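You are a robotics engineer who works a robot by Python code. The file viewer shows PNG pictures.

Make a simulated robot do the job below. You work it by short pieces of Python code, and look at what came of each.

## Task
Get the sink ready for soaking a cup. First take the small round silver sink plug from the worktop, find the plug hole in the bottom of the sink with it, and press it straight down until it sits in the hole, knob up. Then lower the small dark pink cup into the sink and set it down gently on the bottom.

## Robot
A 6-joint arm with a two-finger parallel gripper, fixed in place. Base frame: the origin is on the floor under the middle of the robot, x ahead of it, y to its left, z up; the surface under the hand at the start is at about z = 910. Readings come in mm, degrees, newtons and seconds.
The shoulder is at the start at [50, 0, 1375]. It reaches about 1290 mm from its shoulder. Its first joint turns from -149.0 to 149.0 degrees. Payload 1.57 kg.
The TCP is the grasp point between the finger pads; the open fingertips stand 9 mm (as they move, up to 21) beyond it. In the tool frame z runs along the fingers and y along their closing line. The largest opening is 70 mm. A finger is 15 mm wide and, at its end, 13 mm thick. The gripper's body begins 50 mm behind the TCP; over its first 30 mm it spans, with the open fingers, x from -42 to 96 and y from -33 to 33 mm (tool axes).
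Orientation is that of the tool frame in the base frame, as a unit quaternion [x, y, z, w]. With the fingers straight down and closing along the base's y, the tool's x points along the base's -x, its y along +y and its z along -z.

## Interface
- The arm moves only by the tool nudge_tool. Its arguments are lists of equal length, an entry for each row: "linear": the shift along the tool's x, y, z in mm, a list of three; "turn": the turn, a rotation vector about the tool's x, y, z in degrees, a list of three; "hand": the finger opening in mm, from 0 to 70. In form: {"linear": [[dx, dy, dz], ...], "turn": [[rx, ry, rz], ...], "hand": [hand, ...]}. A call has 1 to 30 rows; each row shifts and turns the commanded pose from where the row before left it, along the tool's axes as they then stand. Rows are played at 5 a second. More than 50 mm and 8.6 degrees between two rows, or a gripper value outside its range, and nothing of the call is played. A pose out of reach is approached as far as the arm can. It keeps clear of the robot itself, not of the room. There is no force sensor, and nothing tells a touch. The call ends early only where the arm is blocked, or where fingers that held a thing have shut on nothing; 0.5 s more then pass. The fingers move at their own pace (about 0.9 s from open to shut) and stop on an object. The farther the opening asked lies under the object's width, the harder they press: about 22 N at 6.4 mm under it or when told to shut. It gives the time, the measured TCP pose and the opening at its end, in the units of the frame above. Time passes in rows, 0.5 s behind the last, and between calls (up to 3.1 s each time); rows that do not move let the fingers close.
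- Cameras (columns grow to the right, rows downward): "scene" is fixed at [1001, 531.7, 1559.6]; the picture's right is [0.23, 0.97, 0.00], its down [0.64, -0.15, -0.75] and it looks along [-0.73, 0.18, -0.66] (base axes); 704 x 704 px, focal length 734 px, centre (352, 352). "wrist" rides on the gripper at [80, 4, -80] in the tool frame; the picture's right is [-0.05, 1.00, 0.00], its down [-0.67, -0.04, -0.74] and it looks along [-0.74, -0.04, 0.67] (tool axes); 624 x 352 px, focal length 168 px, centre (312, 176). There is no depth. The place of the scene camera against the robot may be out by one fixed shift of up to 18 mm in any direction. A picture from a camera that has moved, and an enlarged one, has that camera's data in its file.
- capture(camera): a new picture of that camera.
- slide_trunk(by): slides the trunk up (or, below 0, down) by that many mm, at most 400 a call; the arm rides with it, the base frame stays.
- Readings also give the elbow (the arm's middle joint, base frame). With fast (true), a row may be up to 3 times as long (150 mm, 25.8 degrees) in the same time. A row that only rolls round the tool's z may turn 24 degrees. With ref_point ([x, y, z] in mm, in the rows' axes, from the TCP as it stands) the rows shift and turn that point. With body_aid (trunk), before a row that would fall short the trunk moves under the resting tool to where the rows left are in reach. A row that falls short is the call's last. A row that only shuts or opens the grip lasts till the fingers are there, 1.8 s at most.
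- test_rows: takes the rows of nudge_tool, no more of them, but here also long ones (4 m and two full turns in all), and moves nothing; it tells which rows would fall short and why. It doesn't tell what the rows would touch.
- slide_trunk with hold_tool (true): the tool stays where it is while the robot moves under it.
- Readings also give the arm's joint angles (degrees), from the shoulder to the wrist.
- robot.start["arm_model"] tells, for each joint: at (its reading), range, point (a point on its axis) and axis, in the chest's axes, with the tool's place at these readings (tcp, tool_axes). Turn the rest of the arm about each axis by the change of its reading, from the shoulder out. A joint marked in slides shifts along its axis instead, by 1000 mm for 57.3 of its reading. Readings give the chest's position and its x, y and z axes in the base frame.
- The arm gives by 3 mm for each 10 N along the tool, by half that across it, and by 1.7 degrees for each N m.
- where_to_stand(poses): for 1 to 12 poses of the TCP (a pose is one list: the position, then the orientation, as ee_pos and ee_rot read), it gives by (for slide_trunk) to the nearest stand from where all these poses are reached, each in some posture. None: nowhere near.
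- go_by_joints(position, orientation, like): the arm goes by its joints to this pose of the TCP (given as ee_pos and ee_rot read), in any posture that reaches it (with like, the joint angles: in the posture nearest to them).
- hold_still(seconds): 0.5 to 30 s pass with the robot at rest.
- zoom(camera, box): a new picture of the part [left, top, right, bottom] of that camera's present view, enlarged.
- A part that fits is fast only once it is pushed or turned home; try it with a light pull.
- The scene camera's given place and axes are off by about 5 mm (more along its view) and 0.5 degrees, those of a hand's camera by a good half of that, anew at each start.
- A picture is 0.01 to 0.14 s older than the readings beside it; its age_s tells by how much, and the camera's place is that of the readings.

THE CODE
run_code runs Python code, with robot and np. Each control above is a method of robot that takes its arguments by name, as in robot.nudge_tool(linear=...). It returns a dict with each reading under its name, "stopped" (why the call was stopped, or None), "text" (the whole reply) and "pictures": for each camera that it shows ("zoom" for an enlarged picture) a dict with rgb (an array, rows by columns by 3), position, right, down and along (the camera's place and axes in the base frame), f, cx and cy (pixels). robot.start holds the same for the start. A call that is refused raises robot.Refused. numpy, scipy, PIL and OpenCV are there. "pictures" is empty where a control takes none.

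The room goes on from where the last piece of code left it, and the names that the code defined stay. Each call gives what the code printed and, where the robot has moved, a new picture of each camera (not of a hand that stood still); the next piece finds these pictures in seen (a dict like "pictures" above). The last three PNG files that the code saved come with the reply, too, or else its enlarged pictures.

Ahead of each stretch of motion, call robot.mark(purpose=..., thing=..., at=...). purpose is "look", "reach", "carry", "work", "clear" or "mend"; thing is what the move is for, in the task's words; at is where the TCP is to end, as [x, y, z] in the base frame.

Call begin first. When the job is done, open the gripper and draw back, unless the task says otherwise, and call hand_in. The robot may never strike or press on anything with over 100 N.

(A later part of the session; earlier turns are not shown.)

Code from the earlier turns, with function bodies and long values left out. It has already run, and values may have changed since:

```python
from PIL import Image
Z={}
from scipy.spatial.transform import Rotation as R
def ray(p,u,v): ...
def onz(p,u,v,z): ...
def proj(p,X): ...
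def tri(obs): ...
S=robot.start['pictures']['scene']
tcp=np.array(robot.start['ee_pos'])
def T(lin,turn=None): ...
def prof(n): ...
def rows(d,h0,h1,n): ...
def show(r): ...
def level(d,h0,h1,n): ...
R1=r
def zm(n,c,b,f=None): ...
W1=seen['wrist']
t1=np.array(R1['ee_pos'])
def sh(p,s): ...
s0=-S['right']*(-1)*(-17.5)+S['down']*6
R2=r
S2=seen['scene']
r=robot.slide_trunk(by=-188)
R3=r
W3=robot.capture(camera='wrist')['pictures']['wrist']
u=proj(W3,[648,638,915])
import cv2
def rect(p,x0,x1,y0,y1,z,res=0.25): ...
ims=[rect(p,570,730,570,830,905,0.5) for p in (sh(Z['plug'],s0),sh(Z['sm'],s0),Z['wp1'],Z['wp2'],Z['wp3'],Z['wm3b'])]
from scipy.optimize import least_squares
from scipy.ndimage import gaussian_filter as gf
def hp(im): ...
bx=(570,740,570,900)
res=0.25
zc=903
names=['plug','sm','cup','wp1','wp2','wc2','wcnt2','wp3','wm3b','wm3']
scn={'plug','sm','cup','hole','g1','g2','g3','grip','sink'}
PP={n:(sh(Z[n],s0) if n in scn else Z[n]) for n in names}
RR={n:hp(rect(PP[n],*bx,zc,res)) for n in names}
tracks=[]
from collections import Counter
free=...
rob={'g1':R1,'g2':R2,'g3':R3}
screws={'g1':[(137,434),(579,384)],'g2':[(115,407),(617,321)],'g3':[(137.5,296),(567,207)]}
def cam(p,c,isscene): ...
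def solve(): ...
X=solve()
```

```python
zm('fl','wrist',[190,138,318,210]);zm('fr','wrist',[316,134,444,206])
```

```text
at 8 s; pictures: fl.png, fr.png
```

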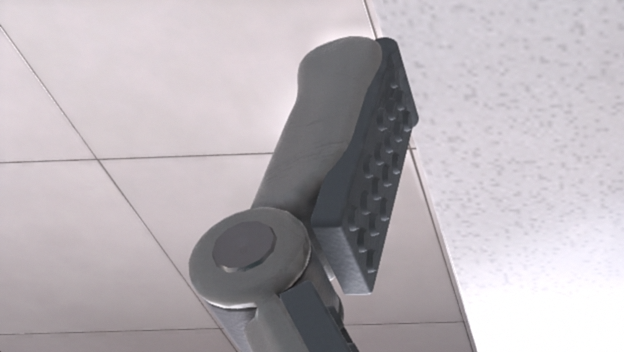

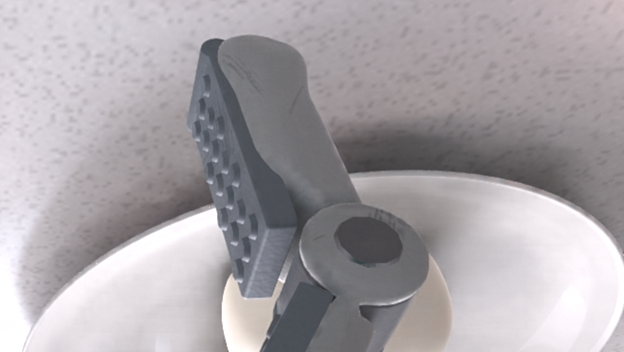

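```python
def solve():
    fk=list(free)
    def f(x,verbose=False):
        c=x[:12];zc_=x[12];sc=x[13:16];F=x[16:16+3*len(fk)].reshape(-1,3)
        C={n:cam(Z[n],c,n in scn) for n in set(names)|set(screws)|{o[0] for k in fk for o in free[k]}|{'fl','fr'}}
        out=[c[:3]/12,c[3:6]/0.5,c[6:9]/3,c[9:12]/0.3]
        for t in tracks:
            P=np.array([onz(C[n],u,v,zc_)[:2] for n,u,v in t]);out.append(((P-P.mean(0))/1.2).ravel())
        for k,X in zip(fk,F):
            for n,u,v in free[k]:
                o,d=ray(C[n],u,v);e=np.cross(X-o,d);out.append(e/(0.5 if k=='knob' else 1.0))
                if verbose: print(k,n,e)
        for n in screws:
            Rm=R.from_quat(rob[n]['ee_rot']).as_matrix()
            for sg,(u,v) in zip((-1,1),screws[n]):
                X=np.array(rob[n]['ee_pos'])+Rm@[sc[0],sg*sc[1],sc[2]]
                o,d=ray(C[n],u,v);e=np.cross(X-o,d);out.append(e/0.4)
                if verbose: print(n,e)
        Rm=R.from_quat(R3['ee_rot']).as_matrix()
        for sg,n,u,v in((-1,'fl',244,245),(1,'fr',368,240)):
            X=np.array(R3['ee_pos'])+Rm@[-sc[0],sg*sc[1],sc[2]]
            o,d=ray(C[n],u,v);e=np.cross(X-o,d);out.append(e/0.2)
            if verbose: print(n,e)
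        return np.concatenate(out)
    x0=np.r_[s0,np.zeros(9),903,-9,40,-20,np.concatenate([tri([(sh(Z[n],s0) if n in scn else Z[n],u,v) for n,u,v in free[k]])[0] for k in fk])]
    s=least_squares(f,x0);f(s.x,True)
    sd=np.sqrt(np.diag(np.linalg.inv(s.jac.T@s.jac)))
    print(np.round(s.x,2).tolist());print(np.round(sd,2).tolist());return s.x
X=solve();CAL=X[:12]
def K(p):
    if isinstance(p,str): p=Z[p]
    return cam(p,CAL,abs(p['position'][0]-1001)<1)
def ony(p,u,v,y):
    o,d=ray(p,u,v);return o+d*(y-o[1])/d[1]
t3=np.array(R3['ee_pos'])
print('pad tips',ony(K('fl'),394,40,t3[1]-29.5)-t3,ony(K('fl'),418,120,t3[1]-29.5)-t3,ony(K('fr'),204,42,t3[1]+29.5)-t3,ony(K('fr'),187,123,t3[1]+29.5)-t3)
print('scene tips',ony(K('g1'),197,618,t1[1]-29.5)-t1,ony(K('g1'),518,578,t1[1]+29.5)-t1)
def circ(obs,x0):
    def f(x):
        return np.array([np.linalg.norm(onz(K(n),u,v,x[2])[:2]-x[:2])-x[3] for n,pts in obs for u,v in pts])
    s=least_squares(f,x0);return s.x,np.abs(s.fun).max()
print('disc',circ([('plug',[(128,350),(546,350),(337,157),(337,541),(190,208),(480,490)]),('wp3',[(195,140),(465,135),(330,277),(330,3)]),('wp1',[(140,172),(262,172),(201,133),(170,205)])],[645,641,915,34]))
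print('stem base',tri([(K('plug'),336,329),(K('wp1'),201,180)]))
print('cup rim',circ([('cup',[(185,245),(325,134),(537,315),(400,427),(250,367),(470,190),(215,172),(505,390)]),('wc2',[(458,98),(410,50),(275,205),(320,252),(318,105),(410,205)])],[650,825,965,28]))
zm('beam','scene',[0,200,320,430])
Image.fromarray(Z['wc3']['rgb']).save('wc3.png')
```

```text
knob g3 [-0.3  0.1  0.2]
knob wp2 [ 0.4 -0.3  0.1]
knob wp3 [-0.   0.1 -0. ]
hole hole [ 0.4  0.  -0.3]
hole wh [ 1.9 -1.   1.2]
hole wh1 [-2.9  0.7 -0.2]
g1 [-0.  0.  0.]
g1 [-0.   0.   0.1]
g2 [ 0.  -0.1 -0.1]
g2 [-0.1  0.   0.1]
g3 [ 0.1  0.1 -0. ]
g3 [ 0.3  0.1 -0.2]
fl [-0.1 -0.2  0. ]
fr [-0.1  0.2  0. ]
[-9.1, -5.1, 0.7, -0.53, -0.29, 0.39, 1.41, -2.07, -0.03, 0.06, -0.05, 0.7, 909.29, -8.92, 39.73, -26.29, 645.47, 641.38, 936.35, 315.52, 924.33, 740.4]
[0.78, 0.97, 3.09, 0.08, 0.08, 0.06, 0.35, 0.19, 2.91, 0.08, 0.05, 0.05, 2.96, 0.49, 0.18, 2.93, 0.42, 0.39, 3.04, 0.9, 1.01, 3.21]
pad tips [ -7.6 -29.5 -10.1] [  8.4 -29.5 -10.9] [ -7.3  29.5 -11.2] [  8.2  29.5 -11.6]
scene tips [  5.5 -29.5 -12.5] [  8.4  29.5 -10.6]
disc (array([645.4, 641.5, 914.1,  33.6]), np.float64(0.5648574394067225))
stem base (array([645.6, 641.6, 918.3]), [np.float64(0.25547672524229015), np.float64(0.2554767252422377)])
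cup rim (array([640.7, 820. , 955.4,  27.9]), np.float64(0.9085226335326695))
at 8 s; pictures: beam.png, wc3.png
```

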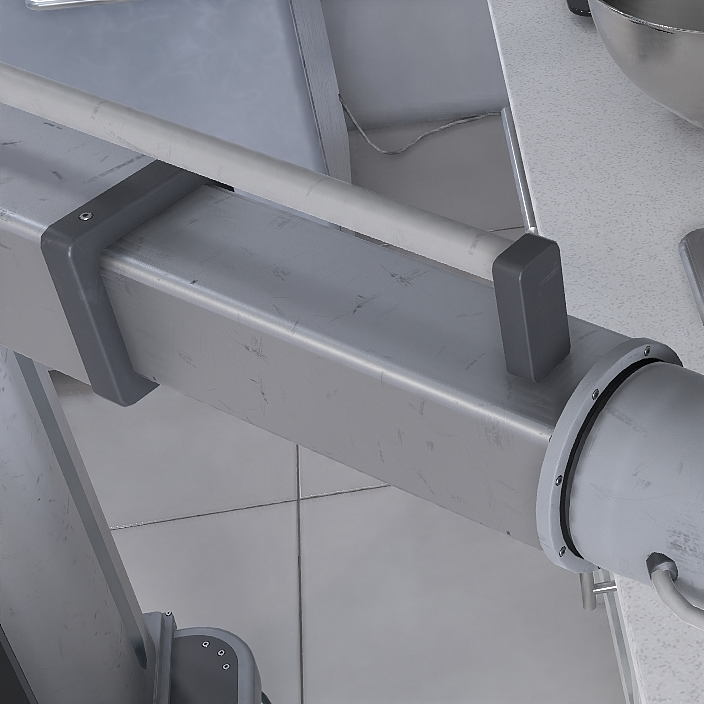

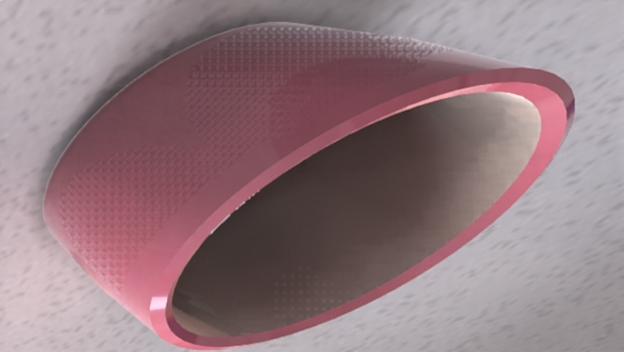

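```python
a=np.radians(46.8);er=np.array([np.cos(a),np.sin(a),0]);et=np.array([np.sin(a),-np.cos(a),0])
def line2(p,u,v,z0):
    o,d=ray(p,u,v);o=o-[50,0,z0]
    o2=np.array([o@et,o[2]]);d2=np.array([d@et,d[2]]);n=np.array([d2[1],-d2[0]]);n/=np.linalg.norm(n)
    s=(35-o2[0])/d2[0]
    return np.round(n,3).tolist(),round(n@o2,1),'r',round((o+s*d)@er)
for nm,u,v in [('hl',105,268),('hl',548,438),('bot',135,370),('bot',540,548),('far',240,194),('far',630,337),('collar bot',125,405),('collar bot',97,396),('collar top',48,232),('mid bot',50,367),('mid hl',20,218)]:
    print(nm,line2(K('beam'),u,v,R3['ee_pos'][2]+186))
for nm,u,v in [('hl',5,35),('hl',210,95),('bot',0,118),('bot',214,181),('far',10,7),('far',185,40)]:
    print(nm,line2(K(S2),u,v,R2['ee_pos'][2]+186))
def onx(p,u,v,x):
    o,d=ray(p,u,v);return o+d*(x-o[0])/d[0]
print('screw70',onx(K('grip'),153,251,tcp[0]+8.9)-tcp,onx(K('grip'),540,218,tcp[0]+8.9)-tcp)
print('tip70',onx(K('grip'),175,414,tcp[0]+6)-tcp,onx(K('grip'),520,383,tcp[0]+6)-tcp)
print('tip57',onx(K('g1'),162,625,t1[0]+6)-t1,onx(K('g1'),548,578,t1[0]+6)-t1)
print('flange',circ([('hole',[(166,340),(320,223),(530,380),(375,491),(220,436),(480,283),(215,253),(490,456)]),('wh1',[(432,112),(358,28),(189,222),(255,315),(250,87),(375,254)]),('wh',[(237,190),(328,114),(386,158),(290,233),(270,133)])],[315,924,740,46]))
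print('black',circ([('hole',[(225,342),(330,265),(469,370),(365,445),(260,409),(435,303)]),('wh1',[(389,135),(340,82),(226,215),(278,274),(265,125),(352,233)]),('wh',[(261,185),(320,136),(362,168),(300,214)])],[315,924,740,31]))
print('cap',circ([('hole',[(266,341),(337,288),(429,360),(358,410)]),('wh1',[(363,155),(328,118),(254,207),(290,246)]),('wh',[(277,183),(318,151),(345,173),(305,204)])],[315,924,740,21]))
zm('rim','scene',[300,230,420,350])
```

```text
hl ([-0.76, 0.65], np.float64(-3.7), 'r', 576)
hl ([-0.755, 0.655], np.float64(-0.4), 'r', 775)
bot ([-0.801, 0.599], np.float64(-36.2), 'r', 573)
bot ([-0.801, 0.598], np.float64(-36.6), 'r', 765)
far ([-0.695, 0.719], np.float64(42.9), 'r', 661)
far ([-0.696, 0.718], np.float64(42.8), 'r', 810)
collar bot ([-0.817, 0.576], np.float64(-50.1), 'r', 559)
collar bot ([-0.819, 0.574], np.float64(-51.4), 'r', 542)
collar top ([-0.753, 0.658], np.float64(1.2), 'r', 550)
mid bot ([-0.815, 0.579], np.float64(-48.6), 'r', 517)
mid hl ([-0.752, 0.659], np.float64(2.3), 'r', 535)
hl ([-0.453, 0.892], np.float64(17.9), 'r', 617)
hl ([-0.468, 0.884], np.float64(11.5), 'r', 772)
bot ([-0.579, 0.815], np.float64(-37.5), 'r', 584)
bot ([-0.577, 0.817], np.float64(-36.7), 'r', 766)
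far ([-0.408, 0.913], np.float64(36.4), 'r', 629)
far ([-0.402, 0.916], np.float64(38.9), 'r', 760)
screw70 [  8.9 -45.4  31.3] [ 8.9 46.1 31.1]
tip70 [  6.  -41.6  -7.3] [ 6.  42.2 -7.6]
tip57 [  6.  -36.  -12.7] [  6.   35.9 -12.7]
flange (array([316.5, 924. , 738.6,  45.7]), np.float64(3.0710931821761704))
black (array([316.2, 923.9, 738.2,  30.8]), np.float64(3.501594154287929))
cap (array([316.6, 924.2, 740.4,  20.8]), np.float64(2.8171641259731146))
at 8 s; pictures: rim.png
```

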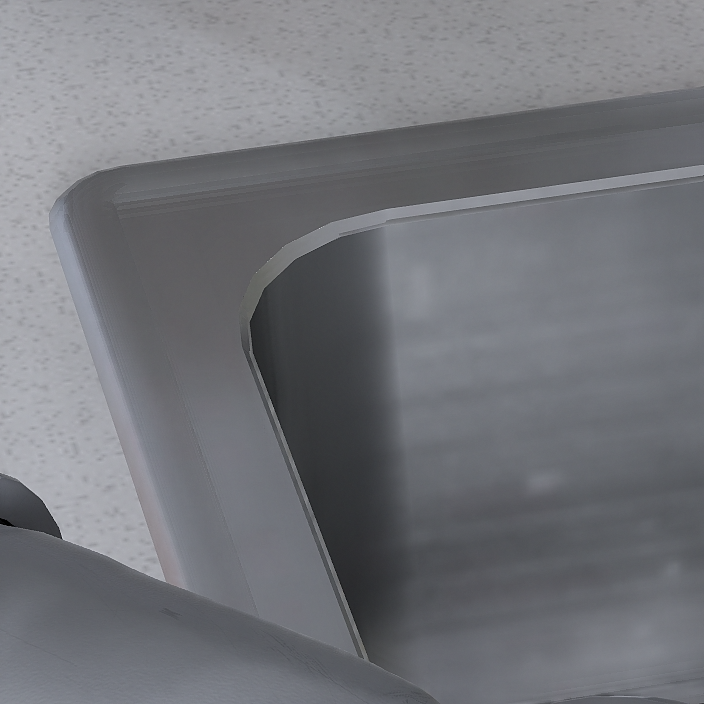

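```python
robot.mark(purpose='reach',thing='sink plug',at=[645.5,641.4,943])
r=robot.nudge_tool(**rows(np.array([645.5,641.4])-t3[:2],57.6,38,2));show(r)
if abs(r['ee_pos'][0]-645.5)<3 and abs(r['ee_pos'][1]-641.4)<3:
    r=robot.slide_trunk(by=943-r['ee_pos'][2]);show(r)
R4=r
zm('wp4','wrist',[236,95,396,185]);zm('g4','scene',[325,525,465,665])
print(proj(K('wp4'),[645.47,641.38,936.35]))
```

```text
time_s: 9.4
ee_pos: [643.7, 641.1, 999.3]
ee_rot: [0.0, 1.0, -0.001, 0.0]
finger_gap: 38.2
joint angles: [-47.2, 0.0, 11.8, 10.9, -0.1, -90.1, 47.2]
elbow: [575.0, 565.6, 1186.3]
joints allow a turn about the tool's z of: [120.0, -220.0]
trunk travel left (down, up): [-682.0, 288.0]
chest position: [0.6, -0.7, 1186.9]
chest axes: [[1.0, 0.0, -0.0001], [0.0, 1.0, -0.0001], [0.0001, 0.0001, 1.0]]
time_s: 10.4
ee_pos: [645.7, 642.1, 941.4]
ee_rot: [0.0, 1.0, -0.001, 0.0]
finger_gap: 38.2
joint angles: [-47.2, 0.0, 11.8, 10.9, 0.0, -90.1, 47.2]
elbow: [578.3, 566.8, 1129.0]
trunk travel left (down, up): [-625.0, 345.0]
chest position: [0.1, -0.6, 1129.1]
chest axes: [[1.0, 0.0, -0.0002], [0.0, 1.0, -0.0003], [0.0002, 0.0003, 1.0]]
[298.2 260.3]
at 10 s; pictures: scene, wrist, wp4.png, g4.png
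```

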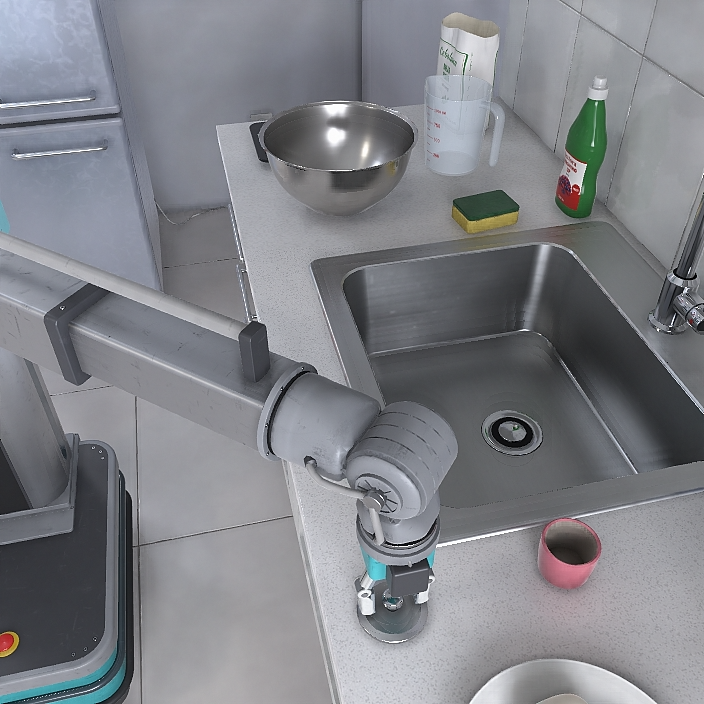

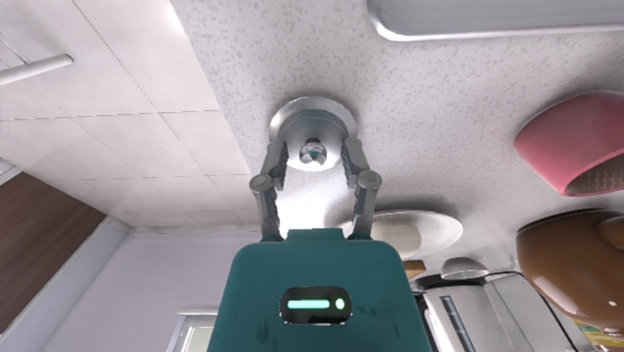

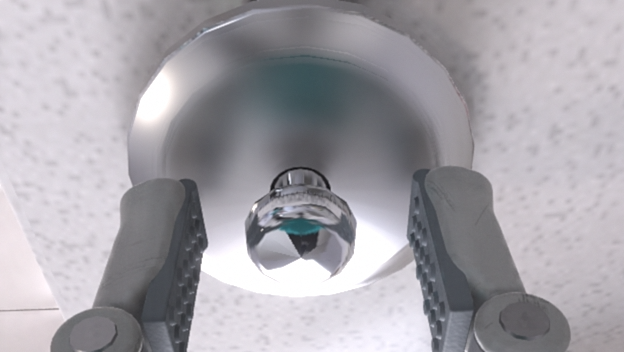

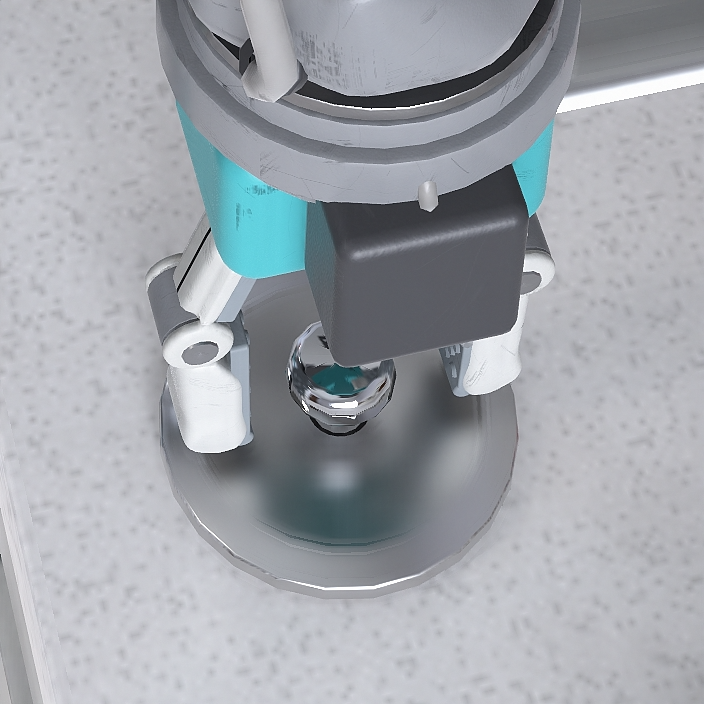

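```python
def grip(h):
    r=robot.nudge_tool(linear=[[0,0,0]],turn=[[0,0,0]],hand=[h]);show(r);return r
r=grip(12);R5=r
zm('wp5','wrist',[236,85,396,175])
if 14<r['finger_gap']<23:
    robot.mark(purpose='carry',thing='sink plug',at=[316,924,790])
    r=robot.slide_trunk(by=70);show(r);R6=r
    zm('wp6','wrist',[236,85,396,175]);zm('g6','scene',[325,490,465,630])
```

```text
time_s: 11.9
ee_pos: [645.0, 641.2, 944.5]
ee_rot: [0.0, 1.0, -0.001, 0.0]
finger_gap: 20.8
joint angles: [-47.2, 0.0, 11.8, 10.9, 0.0, -90.1, 47.2]
elbow: [575.5, 567.5, 1129.3]
joints allow a turn about the tool's z of: [120.0, -220.0]
trunk travel left (down, up): [-625.0, 345.0]
chest position: [1.3, 0.9, 1130.4]
chest axes: [[1.0, 0.0, -0.0001], [0.0, 1.0, -0.0001], [0.0001, 0.0001, 1.0]]
time_s: 13.2
ee_pos: [644.5, 641.6, 1014.6]
ee_rot: [0.0, 1.0, -0.001, 0.0]
finger_gap: 20.8
joint angles: [-47.2, 0.0, 11.8, 10.9, 0.0, -90.1, 47.1]
elbow: [577.9, 566.2, 1200.2]
trunk travel left (down, up): [-695.0, 275.0]
chest position: [0.9, 0.7, 1200.6]
chest axes: [[1.0, 0.0, -0.0002], [0.0, 1.0, -0.0002], [0.0002, 0.0002, 1.0]]
at 13 s; pictures: scene, wrist, wp5.png, wp6.png, g6.png
```

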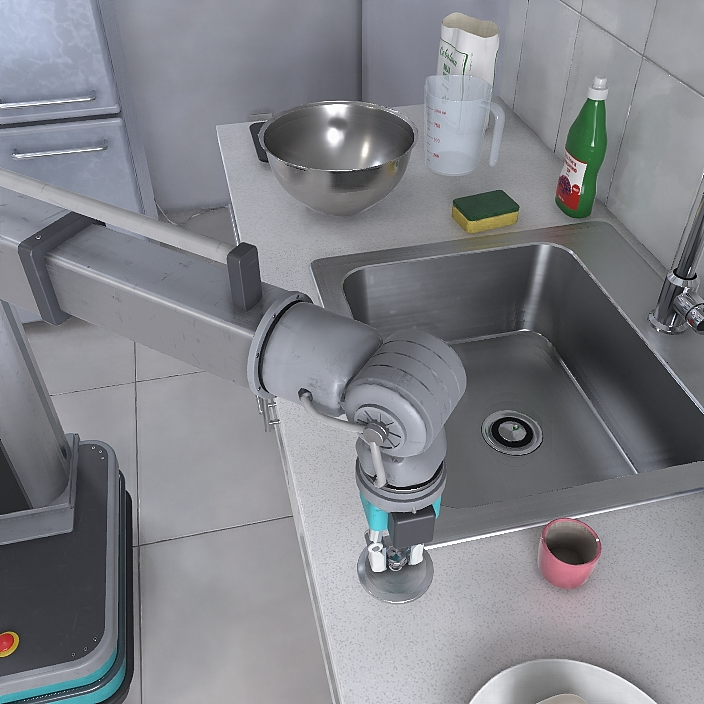

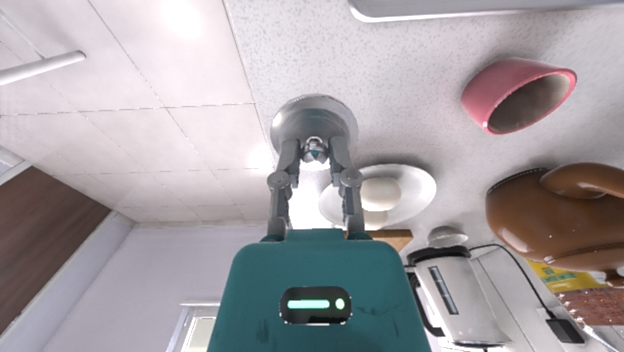

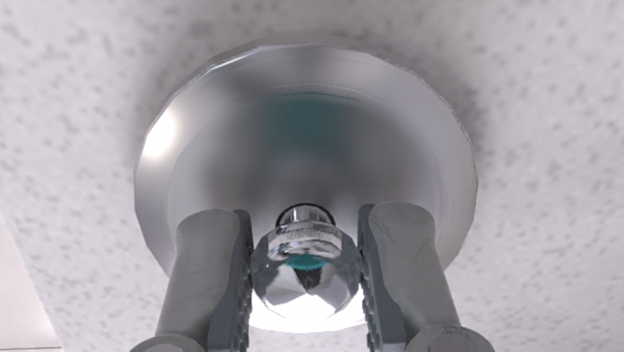

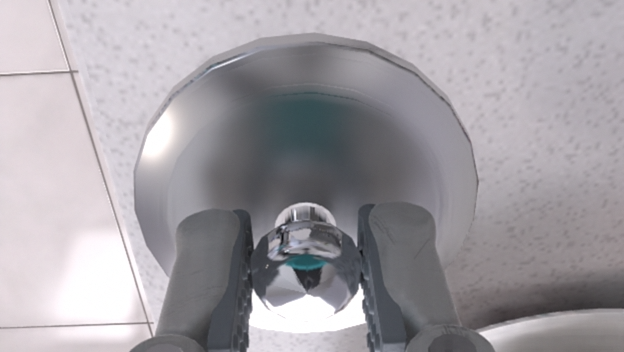

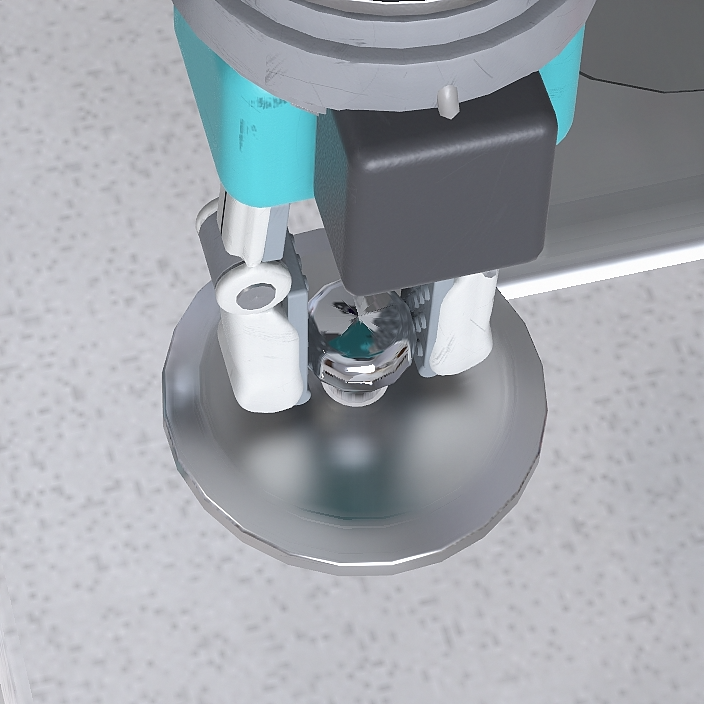

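```python
sp=tri([(K(W1),523,206),(K('wf'),236,206)]);print('spout',sp)
if np.hypot(sp[0][0]-316,sp[0][1]-924)>130:
    r=robot.go_by_joints(position=[316,924,1014.2],orientation=[0,1,0,0],like=[-73.9,0,14.3,13.3,0,-90,73.9]);show(r);R7=r
    W7=robot.capture(camera='wrist')['pictures']['wrist']
    u=proj(K(W7),[316,924,740]);print(u)
    zm('wh7','wrist',[int(u[0])-80,int(u[1])-47,int(u[0])+80,int(u[1])+43])
    u=proj(K(S),[316,924,1010]);print(u)
    zm('g7','scene',[int(u[0])-60,int(u[1])-60,int(u[0])+60,int(u[1])+60])
```

```text
spout (array([ 491. , 1042.6, 1112.1]), [np.float64(1.3404657032307108), np.float64(1.3404657032305471)])
time_s: 16.1
ee_pos: [315.5, 924.2, 1013.4]
ee_rot: [0.0, 1.0, -0.001, 0.0]
finger_gap: 20.8
joint angles: [-73.9, 0.0, 14.2, 13.4, 0.0, -90.1, 73.9]
elbow: [287.3, 827.9, 1197.7]
trunk travel left (down, up): [-695.0, 275.0]
chest position: [0.7, 0.5, 1200.5]
chest axes: [[1.0, 0.0, -0.0001], [0.0, 1.0, -0.0001], [0.0001, 0.0001, 1.0]]
[312.7  55.9]
[541.3 285.7]
at 16 s; pictures: scene, wrist, wh7.png, g7.png
```

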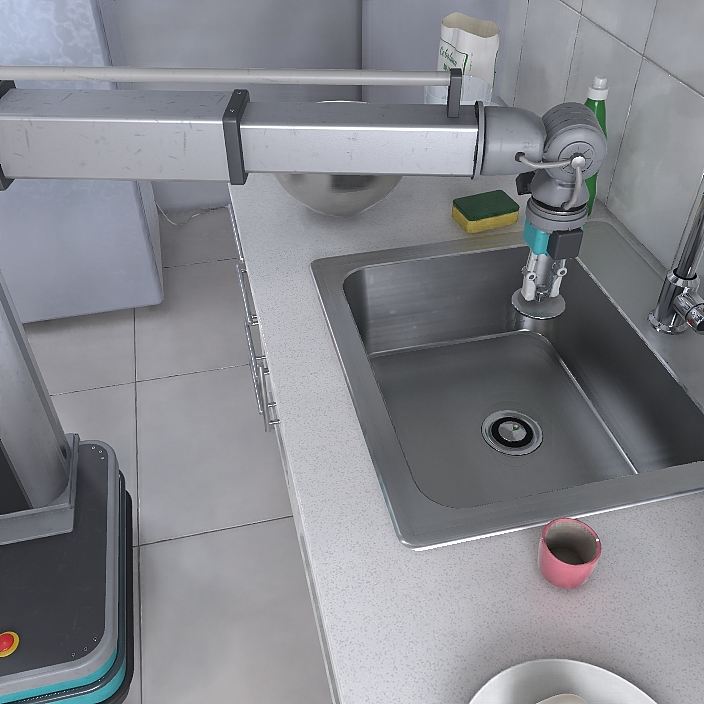

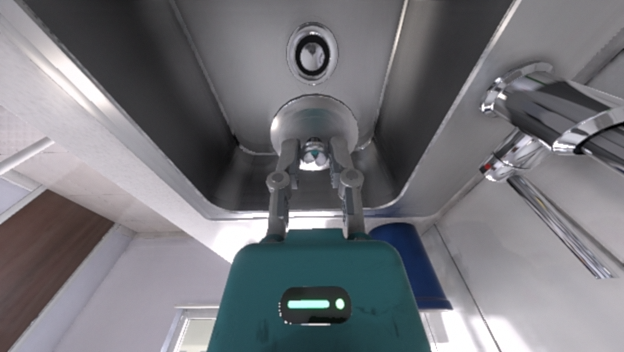

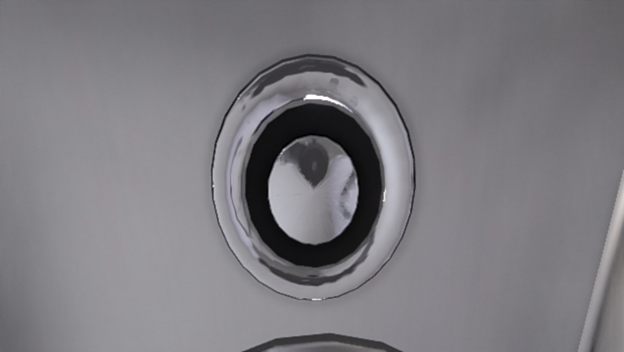

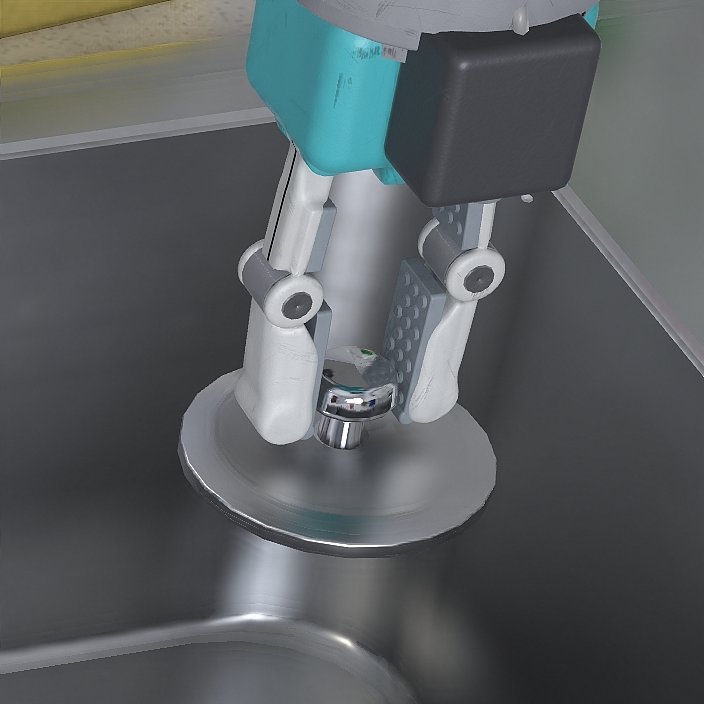

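```python
print('hole',tri([(K('hole'),349,345),(K('wh7'),314,187)]))
a=np.radians(73.9);er=np.array([np.cos(a),np.sin(a),0]);et=np.array([np.sin(a),-np.cos(a),0])
S7=seen['scene']
for nm,u,v in [('bot',260,172.5),('bot',470,176),('far',260,102),('far',470,105),('collar bot',244,184),('collar far',247,90),('mid bot',200,180),('col2',8,190)]:
    print(nm,line2(K(S7),u,v,1014+186))
print('plug',tri([(K('g7'),357,366),(K(W7),236+306*160/624,85+288*160/624)]),R7['ee_pos'])
r=robot.slide_trunk(by=-190);show(r);R8=r
zm('wh8','wrist',[225,72,403,172])
zm('g8','scene',[455,350,575,470])
zm('b8','scene',[200,230,420,450])
```

```text
hole (array([315.9, 924.1, 741.1]), [np.float64(0.5021557029248589), np.float64(0.5021557029248509)])
bot ([-0.467, 0.884], np.float64(-35.5), 'r', 626)
bot ([-0.466, 0.885], np.float64(-35.2), 'r', 853)
far ([-0.386, 0.922], np.float64(39.3), 'r', 633)
far ([-0.386, 0.922], np.float64(39.2), 'r', 846)
collar bot ([-0.48, 0.877], np.float64(-48.4), 'r', 607)
collar far ([-0.373, 0.928], np.float64(51.5), 'r', 621)
mid bot ([-0.477, 0.879], np.float64(-44.9), 'r', 558)
col2 ([-0.492, 0.87], np.float64(-60.0), 'r', 336)
plug (array([ 315.9,  925.2, 1007.1]), [np.float64(0.1526365134983609), np.float64(0.15263651349841212)]) [315.5, 924.2, 1013.4]
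time_s: 18.8
ee_pos: [315.5, 924.0, 824.3]
ee_rot: [0.0, 1.0, -0.001, 0.0]
finger_gap: 20.8
joint angles: [-73.9, 0.0, 14.2, 13.4, 0.0, -90.1, 73.9]
elbow: [290.3, 828.8, 1013.0]
trunk travel left (down, up): [-505.0, 465.0]
chest position: [-1.0, 0.0, 1010.6]
chest axes: [[1.0, 0.0, 0.0], [0.0, 1.0, -0.0002], [0.0, 0.0002, 1.0]]
at 19 s; pictures: scene, wrist, wh8.png, g8.png, b8.png
```

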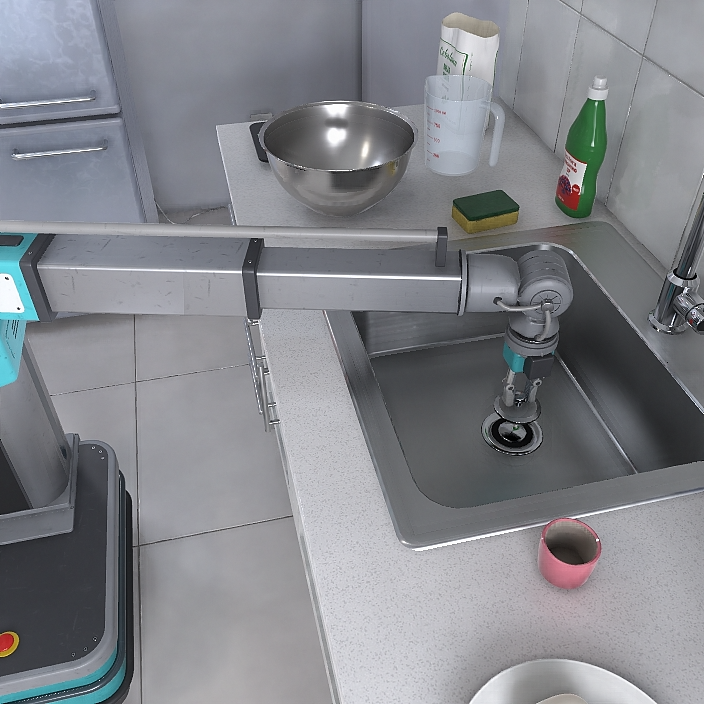

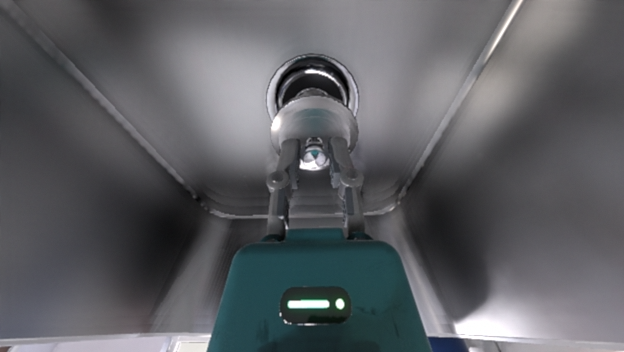

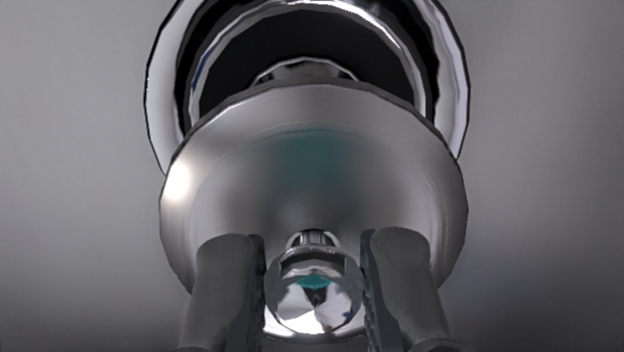

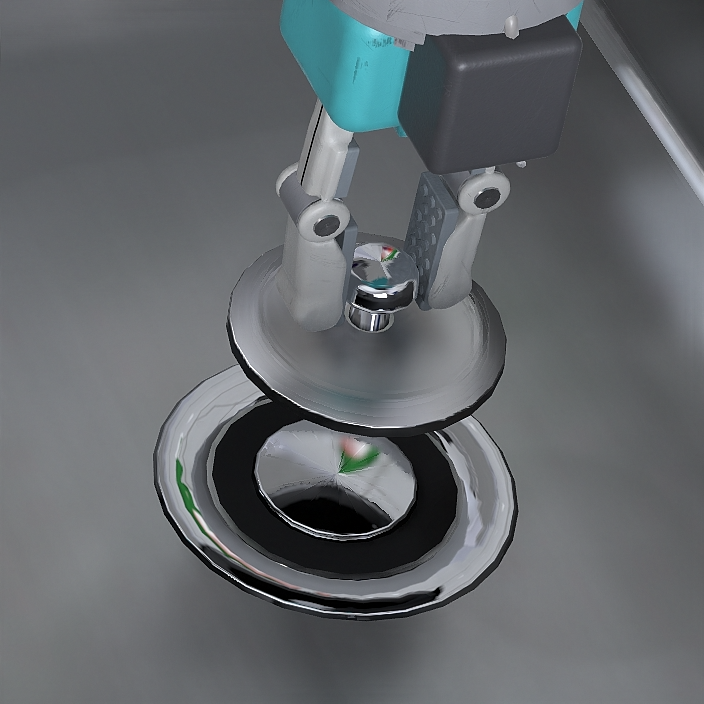

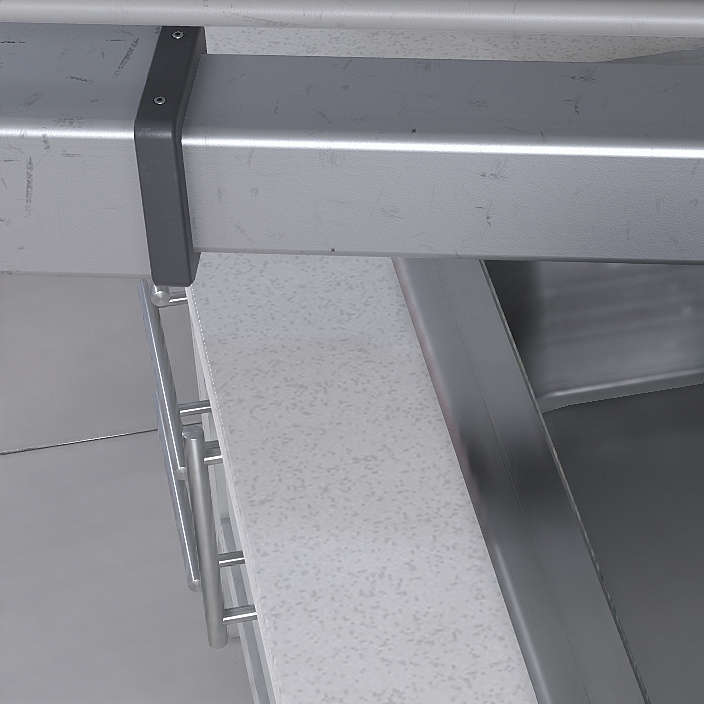

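```python
zm('wh8b','wrist',[234,45,394,135])
print('plug knob',tri([(K('g8'),384,262),(K('wh8'),314,305)]))
print('disc',circ([('g8',[(229,313),(506,345),(385,429),(280,392),(470,403),(245,270),(485,290)]),('wh8',[(160,220),(468,213),(310,85),(205,118),(420,118)])],[316,924,795,34]))
print('flange',circ([('g8',[(153,470),(518,510),(360,620),(207,565),(477,585),(200,384)]),('wh8',[(144,100),(470,95),(175,0),(440,0),(160,168),(460,158)])],[316,924,740,46]))
for nm,u,v in [('bot',220,252),('bot',690,265),('far',220,54),('far',690,65),('collar bot',188,287),('collar far',200,27),('mid bot',100,277)]:
    print(nm,line2(K('b8'),u,v,824.3+186))
print('edge',onz(K('b8'),205,360,909.3),onz(K('b8'),280,690,909.3))
print('rim outer',onz(K('b8'),393,260,909.3),onz(K('b8'),535,700,909.3))
for z in (909,913,917):
    print('rim inner',z,onz(K('b8'),541,410,z),onz(K(W7),110,111,z),onz(K(W1),325,60,z))
```

```text
plug knob (array([315.9, 925.6, 816.8]), [np.float64(0.13995152060813315), np.float64(0.13995152060821534)])
disc (array([315.8, 925.1, 794.4,  33.7]), np.float64(0.8310550819882252))
flange (array([317.3, 924.1, 739.7,  46.1]), np.float64(0.8854538594162875))
bot ([-0.619, 0.785], np.float64(-37.8), 'r', 620)
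bot ([-0.619, 0.785], np.float64(-38.0), 'r', 804)
far ([-0.551, 0.835], np.float64(40.8), 'r', 627)
far ([-0.551, 0.834], np.float64(40.7), 'r', 800)
collar bot ([-0.631, 0.776], np.float64(-52.1), 'r', 605)
collar far ([-0.542, 0.841], np.float64(51.3), 'r', 621)
mid bot ([-0.628, 0.778], np.float64(-49.1), 'r', 570)
edge [224.1 577.  909.3] [415.3 577.9 909.3]
rim outer [175.6 668.4 909.3] [441.7 667.6 909.3]
rim inner 909 [288.4 708.3 909. ] [321.5 689.2 909. ] [312.  706.3 909. ]
rim inner 913 [292.7 707.2 913. ] [319.7 694.3 913. ] [311.  706.1 913. ]
rim inner 917 [297.  706.1 917. ] [317.8 699.5 917. ] [310.  705.9 917. ]
at 19 s; pictures: wh8b.png
```

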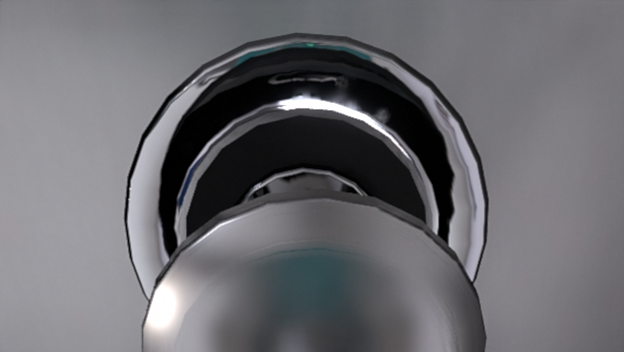

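```python
print('flange',circ([('g8',[(153,470),(518,510),(360,617),(207,563),(477,583),(200,384)]),('hole',[(320,223),(480,283)]),('wh8b',[(124,218),(489,215),(305,33),(178,85),(430,80),(145,130),(468,132),(145,300),(473,286)])],[316,924,740,46]))
print('black',circ([('hole',[(225,342),(330,265),(469,370),(365,445),(260,409),(435,303)]),('wh8b',[(187,225),(305,110),(425,220),(225,143),(385,141)])],[315,924,740,31]))
zm('rim8','wrist',[100,300,192,352])
g=Z['rim8']['rgb'].astype(float).mean(2)
for u in (100,300,500):
    col=g[:,u-5:u+5].mean(1);d=np.abs(np.diff(gf(col,1)));v=d.argmax()+1
    print(u,v,onx(K('rim8'),u,v,538))
```

```text
flange (array([317.4, 923.8, 740.2,  45.8]), np.float64(0.8535582486740694))
black (array([317.1, 924. , 739.1,  30.8]), np.float64(0.49380051708352113))
100 234 [538.  647.7 911.6]
300 226 [538.  688.1 910.4]
500 221 [538.  728.6 909.6]
at 19 s; pictures: rim8.png
```

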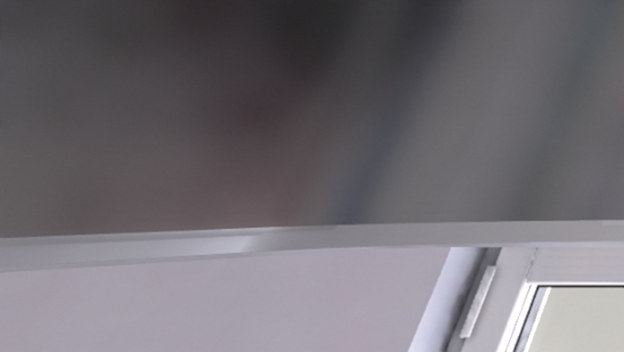

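```python
robot.mark(purpose='carry',thing='sink plug',at=[317,922.8,777])
r=robot.nudge_tool(linear=[[-1.5,-1.3,0]],turn=[[0,0,0]],hand=[12]);show(r)
r=robot.slide_trunk(by=-46);show(r);R9=r
zm('wh9','wrist',[225,72,403,172])
zm('g9','scene',[453,360,573,480])
```

```text
time_s: 19.3
ee_pos: [318.3, 922.7, 824.2]
ee_rot: [0.0, 1.0, -0.001, 0.0]
finger_gap: 20.8
joint angles: [-73.8, 0.0, 14.2, 13.4, 0.0, -90.1, 73.8]
elbow: [287.7, 827.4, 1009.9]
joints allow a turn about the tool's z of: [90.0, -240.0]
trunk travel left (down, up): [-505.0, 465.0]
chest position: [-0.9, -0.1, 1010.6]
chest axes: [[1.0, 0.0, -0.0001], [0.0, 1.0, -0.0001], [0.0001, 0.0001, 1.0]]
time_s: 20.2
ee_pos: [317.7, 922.2, 776.7]
ee_rot: [0.0, 1.0, -0.001, 0.0]
finger_gap: 20.8
joint angles: [-73.8, 0.0, 14.2, 13.4, 0.0, -90.1, 73.8]
elbow: [289.1, 824.6, 962.6]
trunk travel left (down, up): [-459.0, 511.0]
chest position: [-0.8, 0.4, 963.7]
chest axes: [[1.0, 0.0, -0.0001], [0.0, 1.0, -0.0003], [0.0001, 0.0003, 1.0]]
at 20 s; pictures: scene, wrist, wh9.png, g9.png
```

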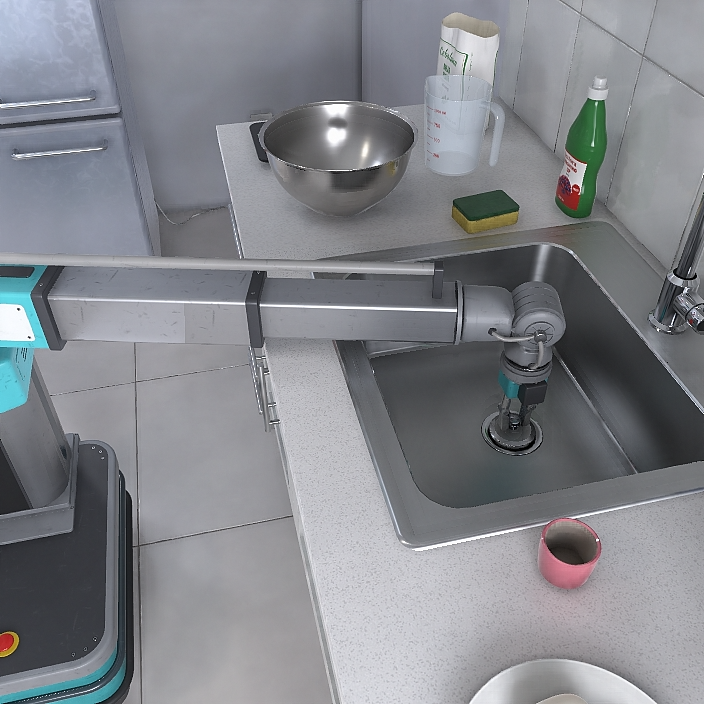

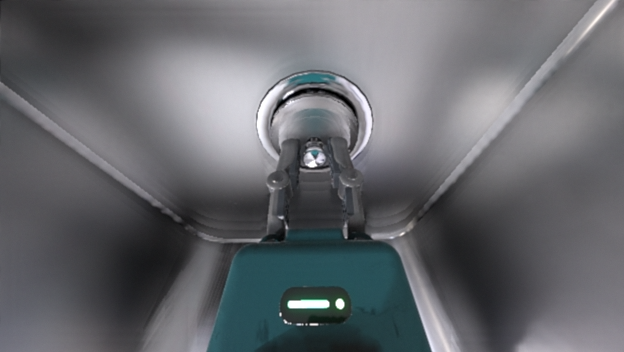

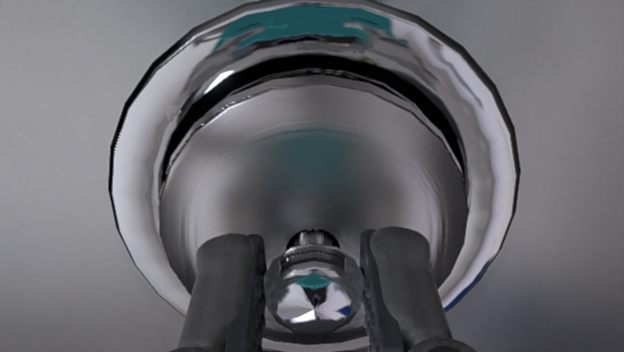

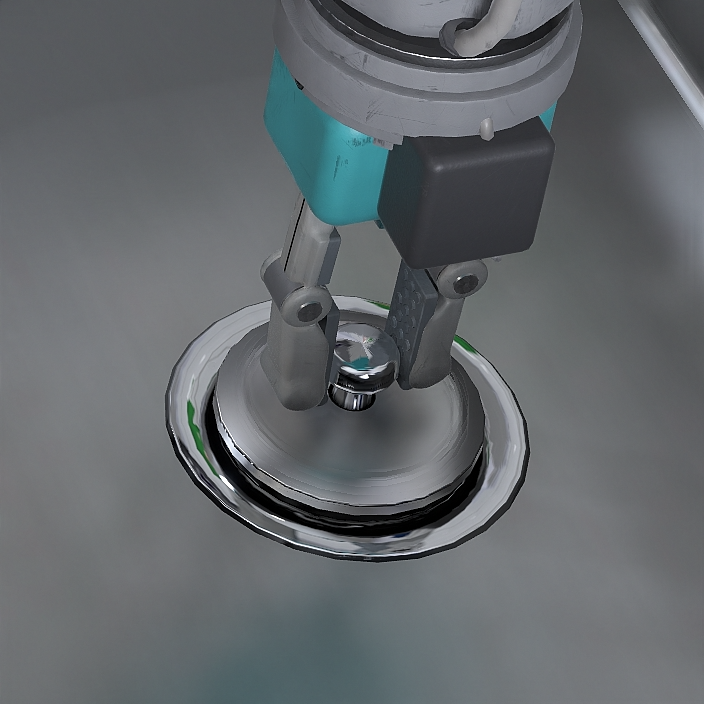

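```python
k9=tri([(K('g9'),363,345),(K('wh9'),314,305)]);print('knob',k9)
d9=circ([('g9',[(214,396),(485,428),(365,508),(262,471),(450,484),(232,350),(465,372)]),('wh9',[(160,220),(468,213),(310,85),(205,118),(420,118)])],[316,924,750,34]);print('disc',d9)
f9=circ([('g8',[(153,470),(518,510),(360,617),(207,563),(477,583),(200,384)]),('hole',[(320,223),(480,283)]),('wh9',[(108,185),(520,172),(150,67),(470,55),(245,3),(380,2),(140,270),(490,262)])],[316,924,740,46]);print('flange',f9)
if np.linalg.norm(d9[0][:2]-f9[0][:2])<1.6:
    robot.mark(purpose='work',thing='sink plug',at=[317.5,922.5,770])
    r=robot.slide_trunk(by=-8);show(r);R10=r
    zm('wh10','wrist',[225,72,403,172])
    zm('g10','scene',[453,360,573,480])
```

```text
knob (array([317.2, 923.4, 768.6]), [np.float64(0.38407138849254696), np.float64(0.38407138849257005)])
disc (array([317.3, 923.3, 746.1,  33.8]), np.float64(0.6739023127121158))
flange (array([316.7, 923.4, 739.5,  45.7]), np.float64(0.6693054660984501))
time_s: 21.0
ee_pos: [317.9, 922.2, 770.2]
ee_rot: [-0.001, 1.0, 0.0, 0.0]
finger_gap: 20.2
joint angles: [-73.8, 0.0, 14.2, 13.4, 0.0, -90.0, 73.7]
elbow: [292.9, 829.9, 955.2]
trunk travel left (down, up): [-451.0, 519.0]
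chest position: [0.1, -1.8, 955.3]
chest axes: [[1.0, 0.0, 0.0004], [0.0, 1.0, 0.0009], [-0.0004, -0.0009, 1.0]]
at 21 s; pictures: scene, wrist, wh10.png, g10.png
```

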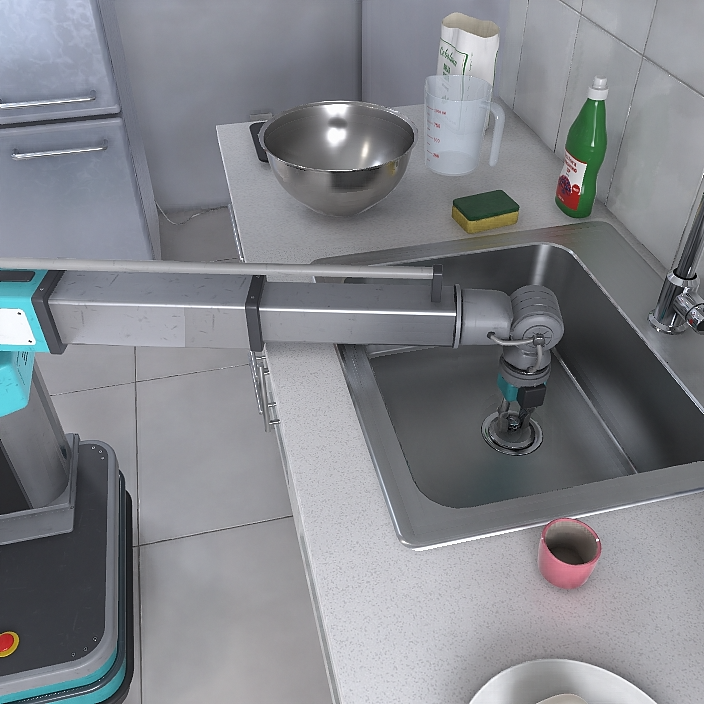

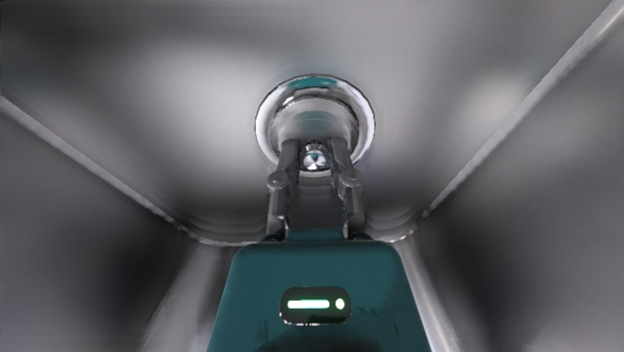

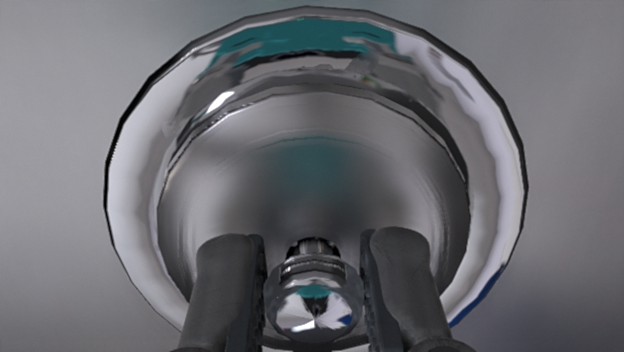

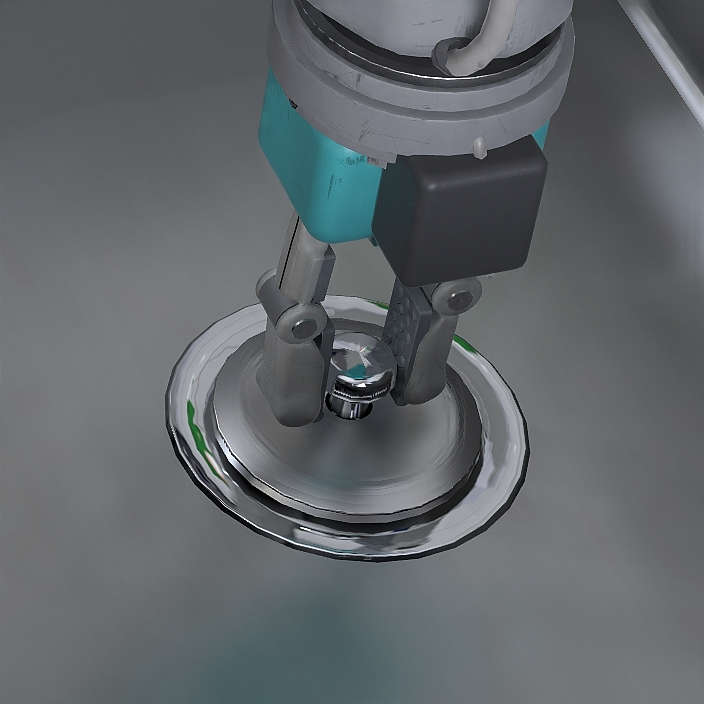

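```python
print(proj(K('g10'),[317,923,746])-proj(K('g10'),[317,923,747]), proj(K('g10'),[317,923,790])-proj(K('g10'),[317,923,800]))
def shiftm(a,b,box,m=30):
    x0,y0,x1,y1=box;A=a['rgb'].astype(np.float32).mean(2);B=b['rgb'].astype(np.float32).mean(2)
    c=cv2.matchTemplate(B[y0-m:y1+m,x0-m:x1+m],A[y0:y1,x0:x1],cv2.TM_CCOEFF_NORMED)
    c2=cv2.resize(c,None,fx=5,fy=5,interpolation=cv2.INTER_CUBIC);i,j=np.unravel_index(c2.argmax(),c2.shape)
    return round((j-2)/5-m,1),round((i-2)/5-m,1),round(float(c.max()),2)
print('body',shiftm(Z['g9'],Z['g10'],(300,100,540,220)))
print('screw',shiftm(Z['g9'],Z['g10'],(285,290,330,330)))
print('knob',shiftm(Z['g9'],Z['g10'],(338,325,392,410)))
print('disc',shiftm(Z['g9'],Z['g10'],(280,450,440,505)))
def crop(n,b,k): return cv2.resize(Z[n]['rgb'][b[1]:b[3],b[0]:b[2]],None,fx=k,fy=k,interpolation=cv2.INTER_CUBIC)
def gam(im,g=0.65): return (255*(im/255.)**g).astype(np.uint8)
Image.fromarray(gam(crop('g10',(150,280,550,580),3))).save('a.png')
zm('wh10b','wrist',[240,66,390,150]);Image.fromarray(gam(crop('wh10b',(0,0,624,352),2))).save('b.png')
```

```text
[-0.5  2.7] [-5.7 28.4]
body (np.float64(-6.0), np.float64(18.6), 0.98)
screw (np.float64(-4.8), np.float64(17.2), 0.92)
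knob (np.float64(-3.0), np.float64(9.0), 0.9)
disc (np.float64(-2.6), np.float64(8.8), 0.89)
at 21 s; pictures: a.png, wh10b.png, b.png
```

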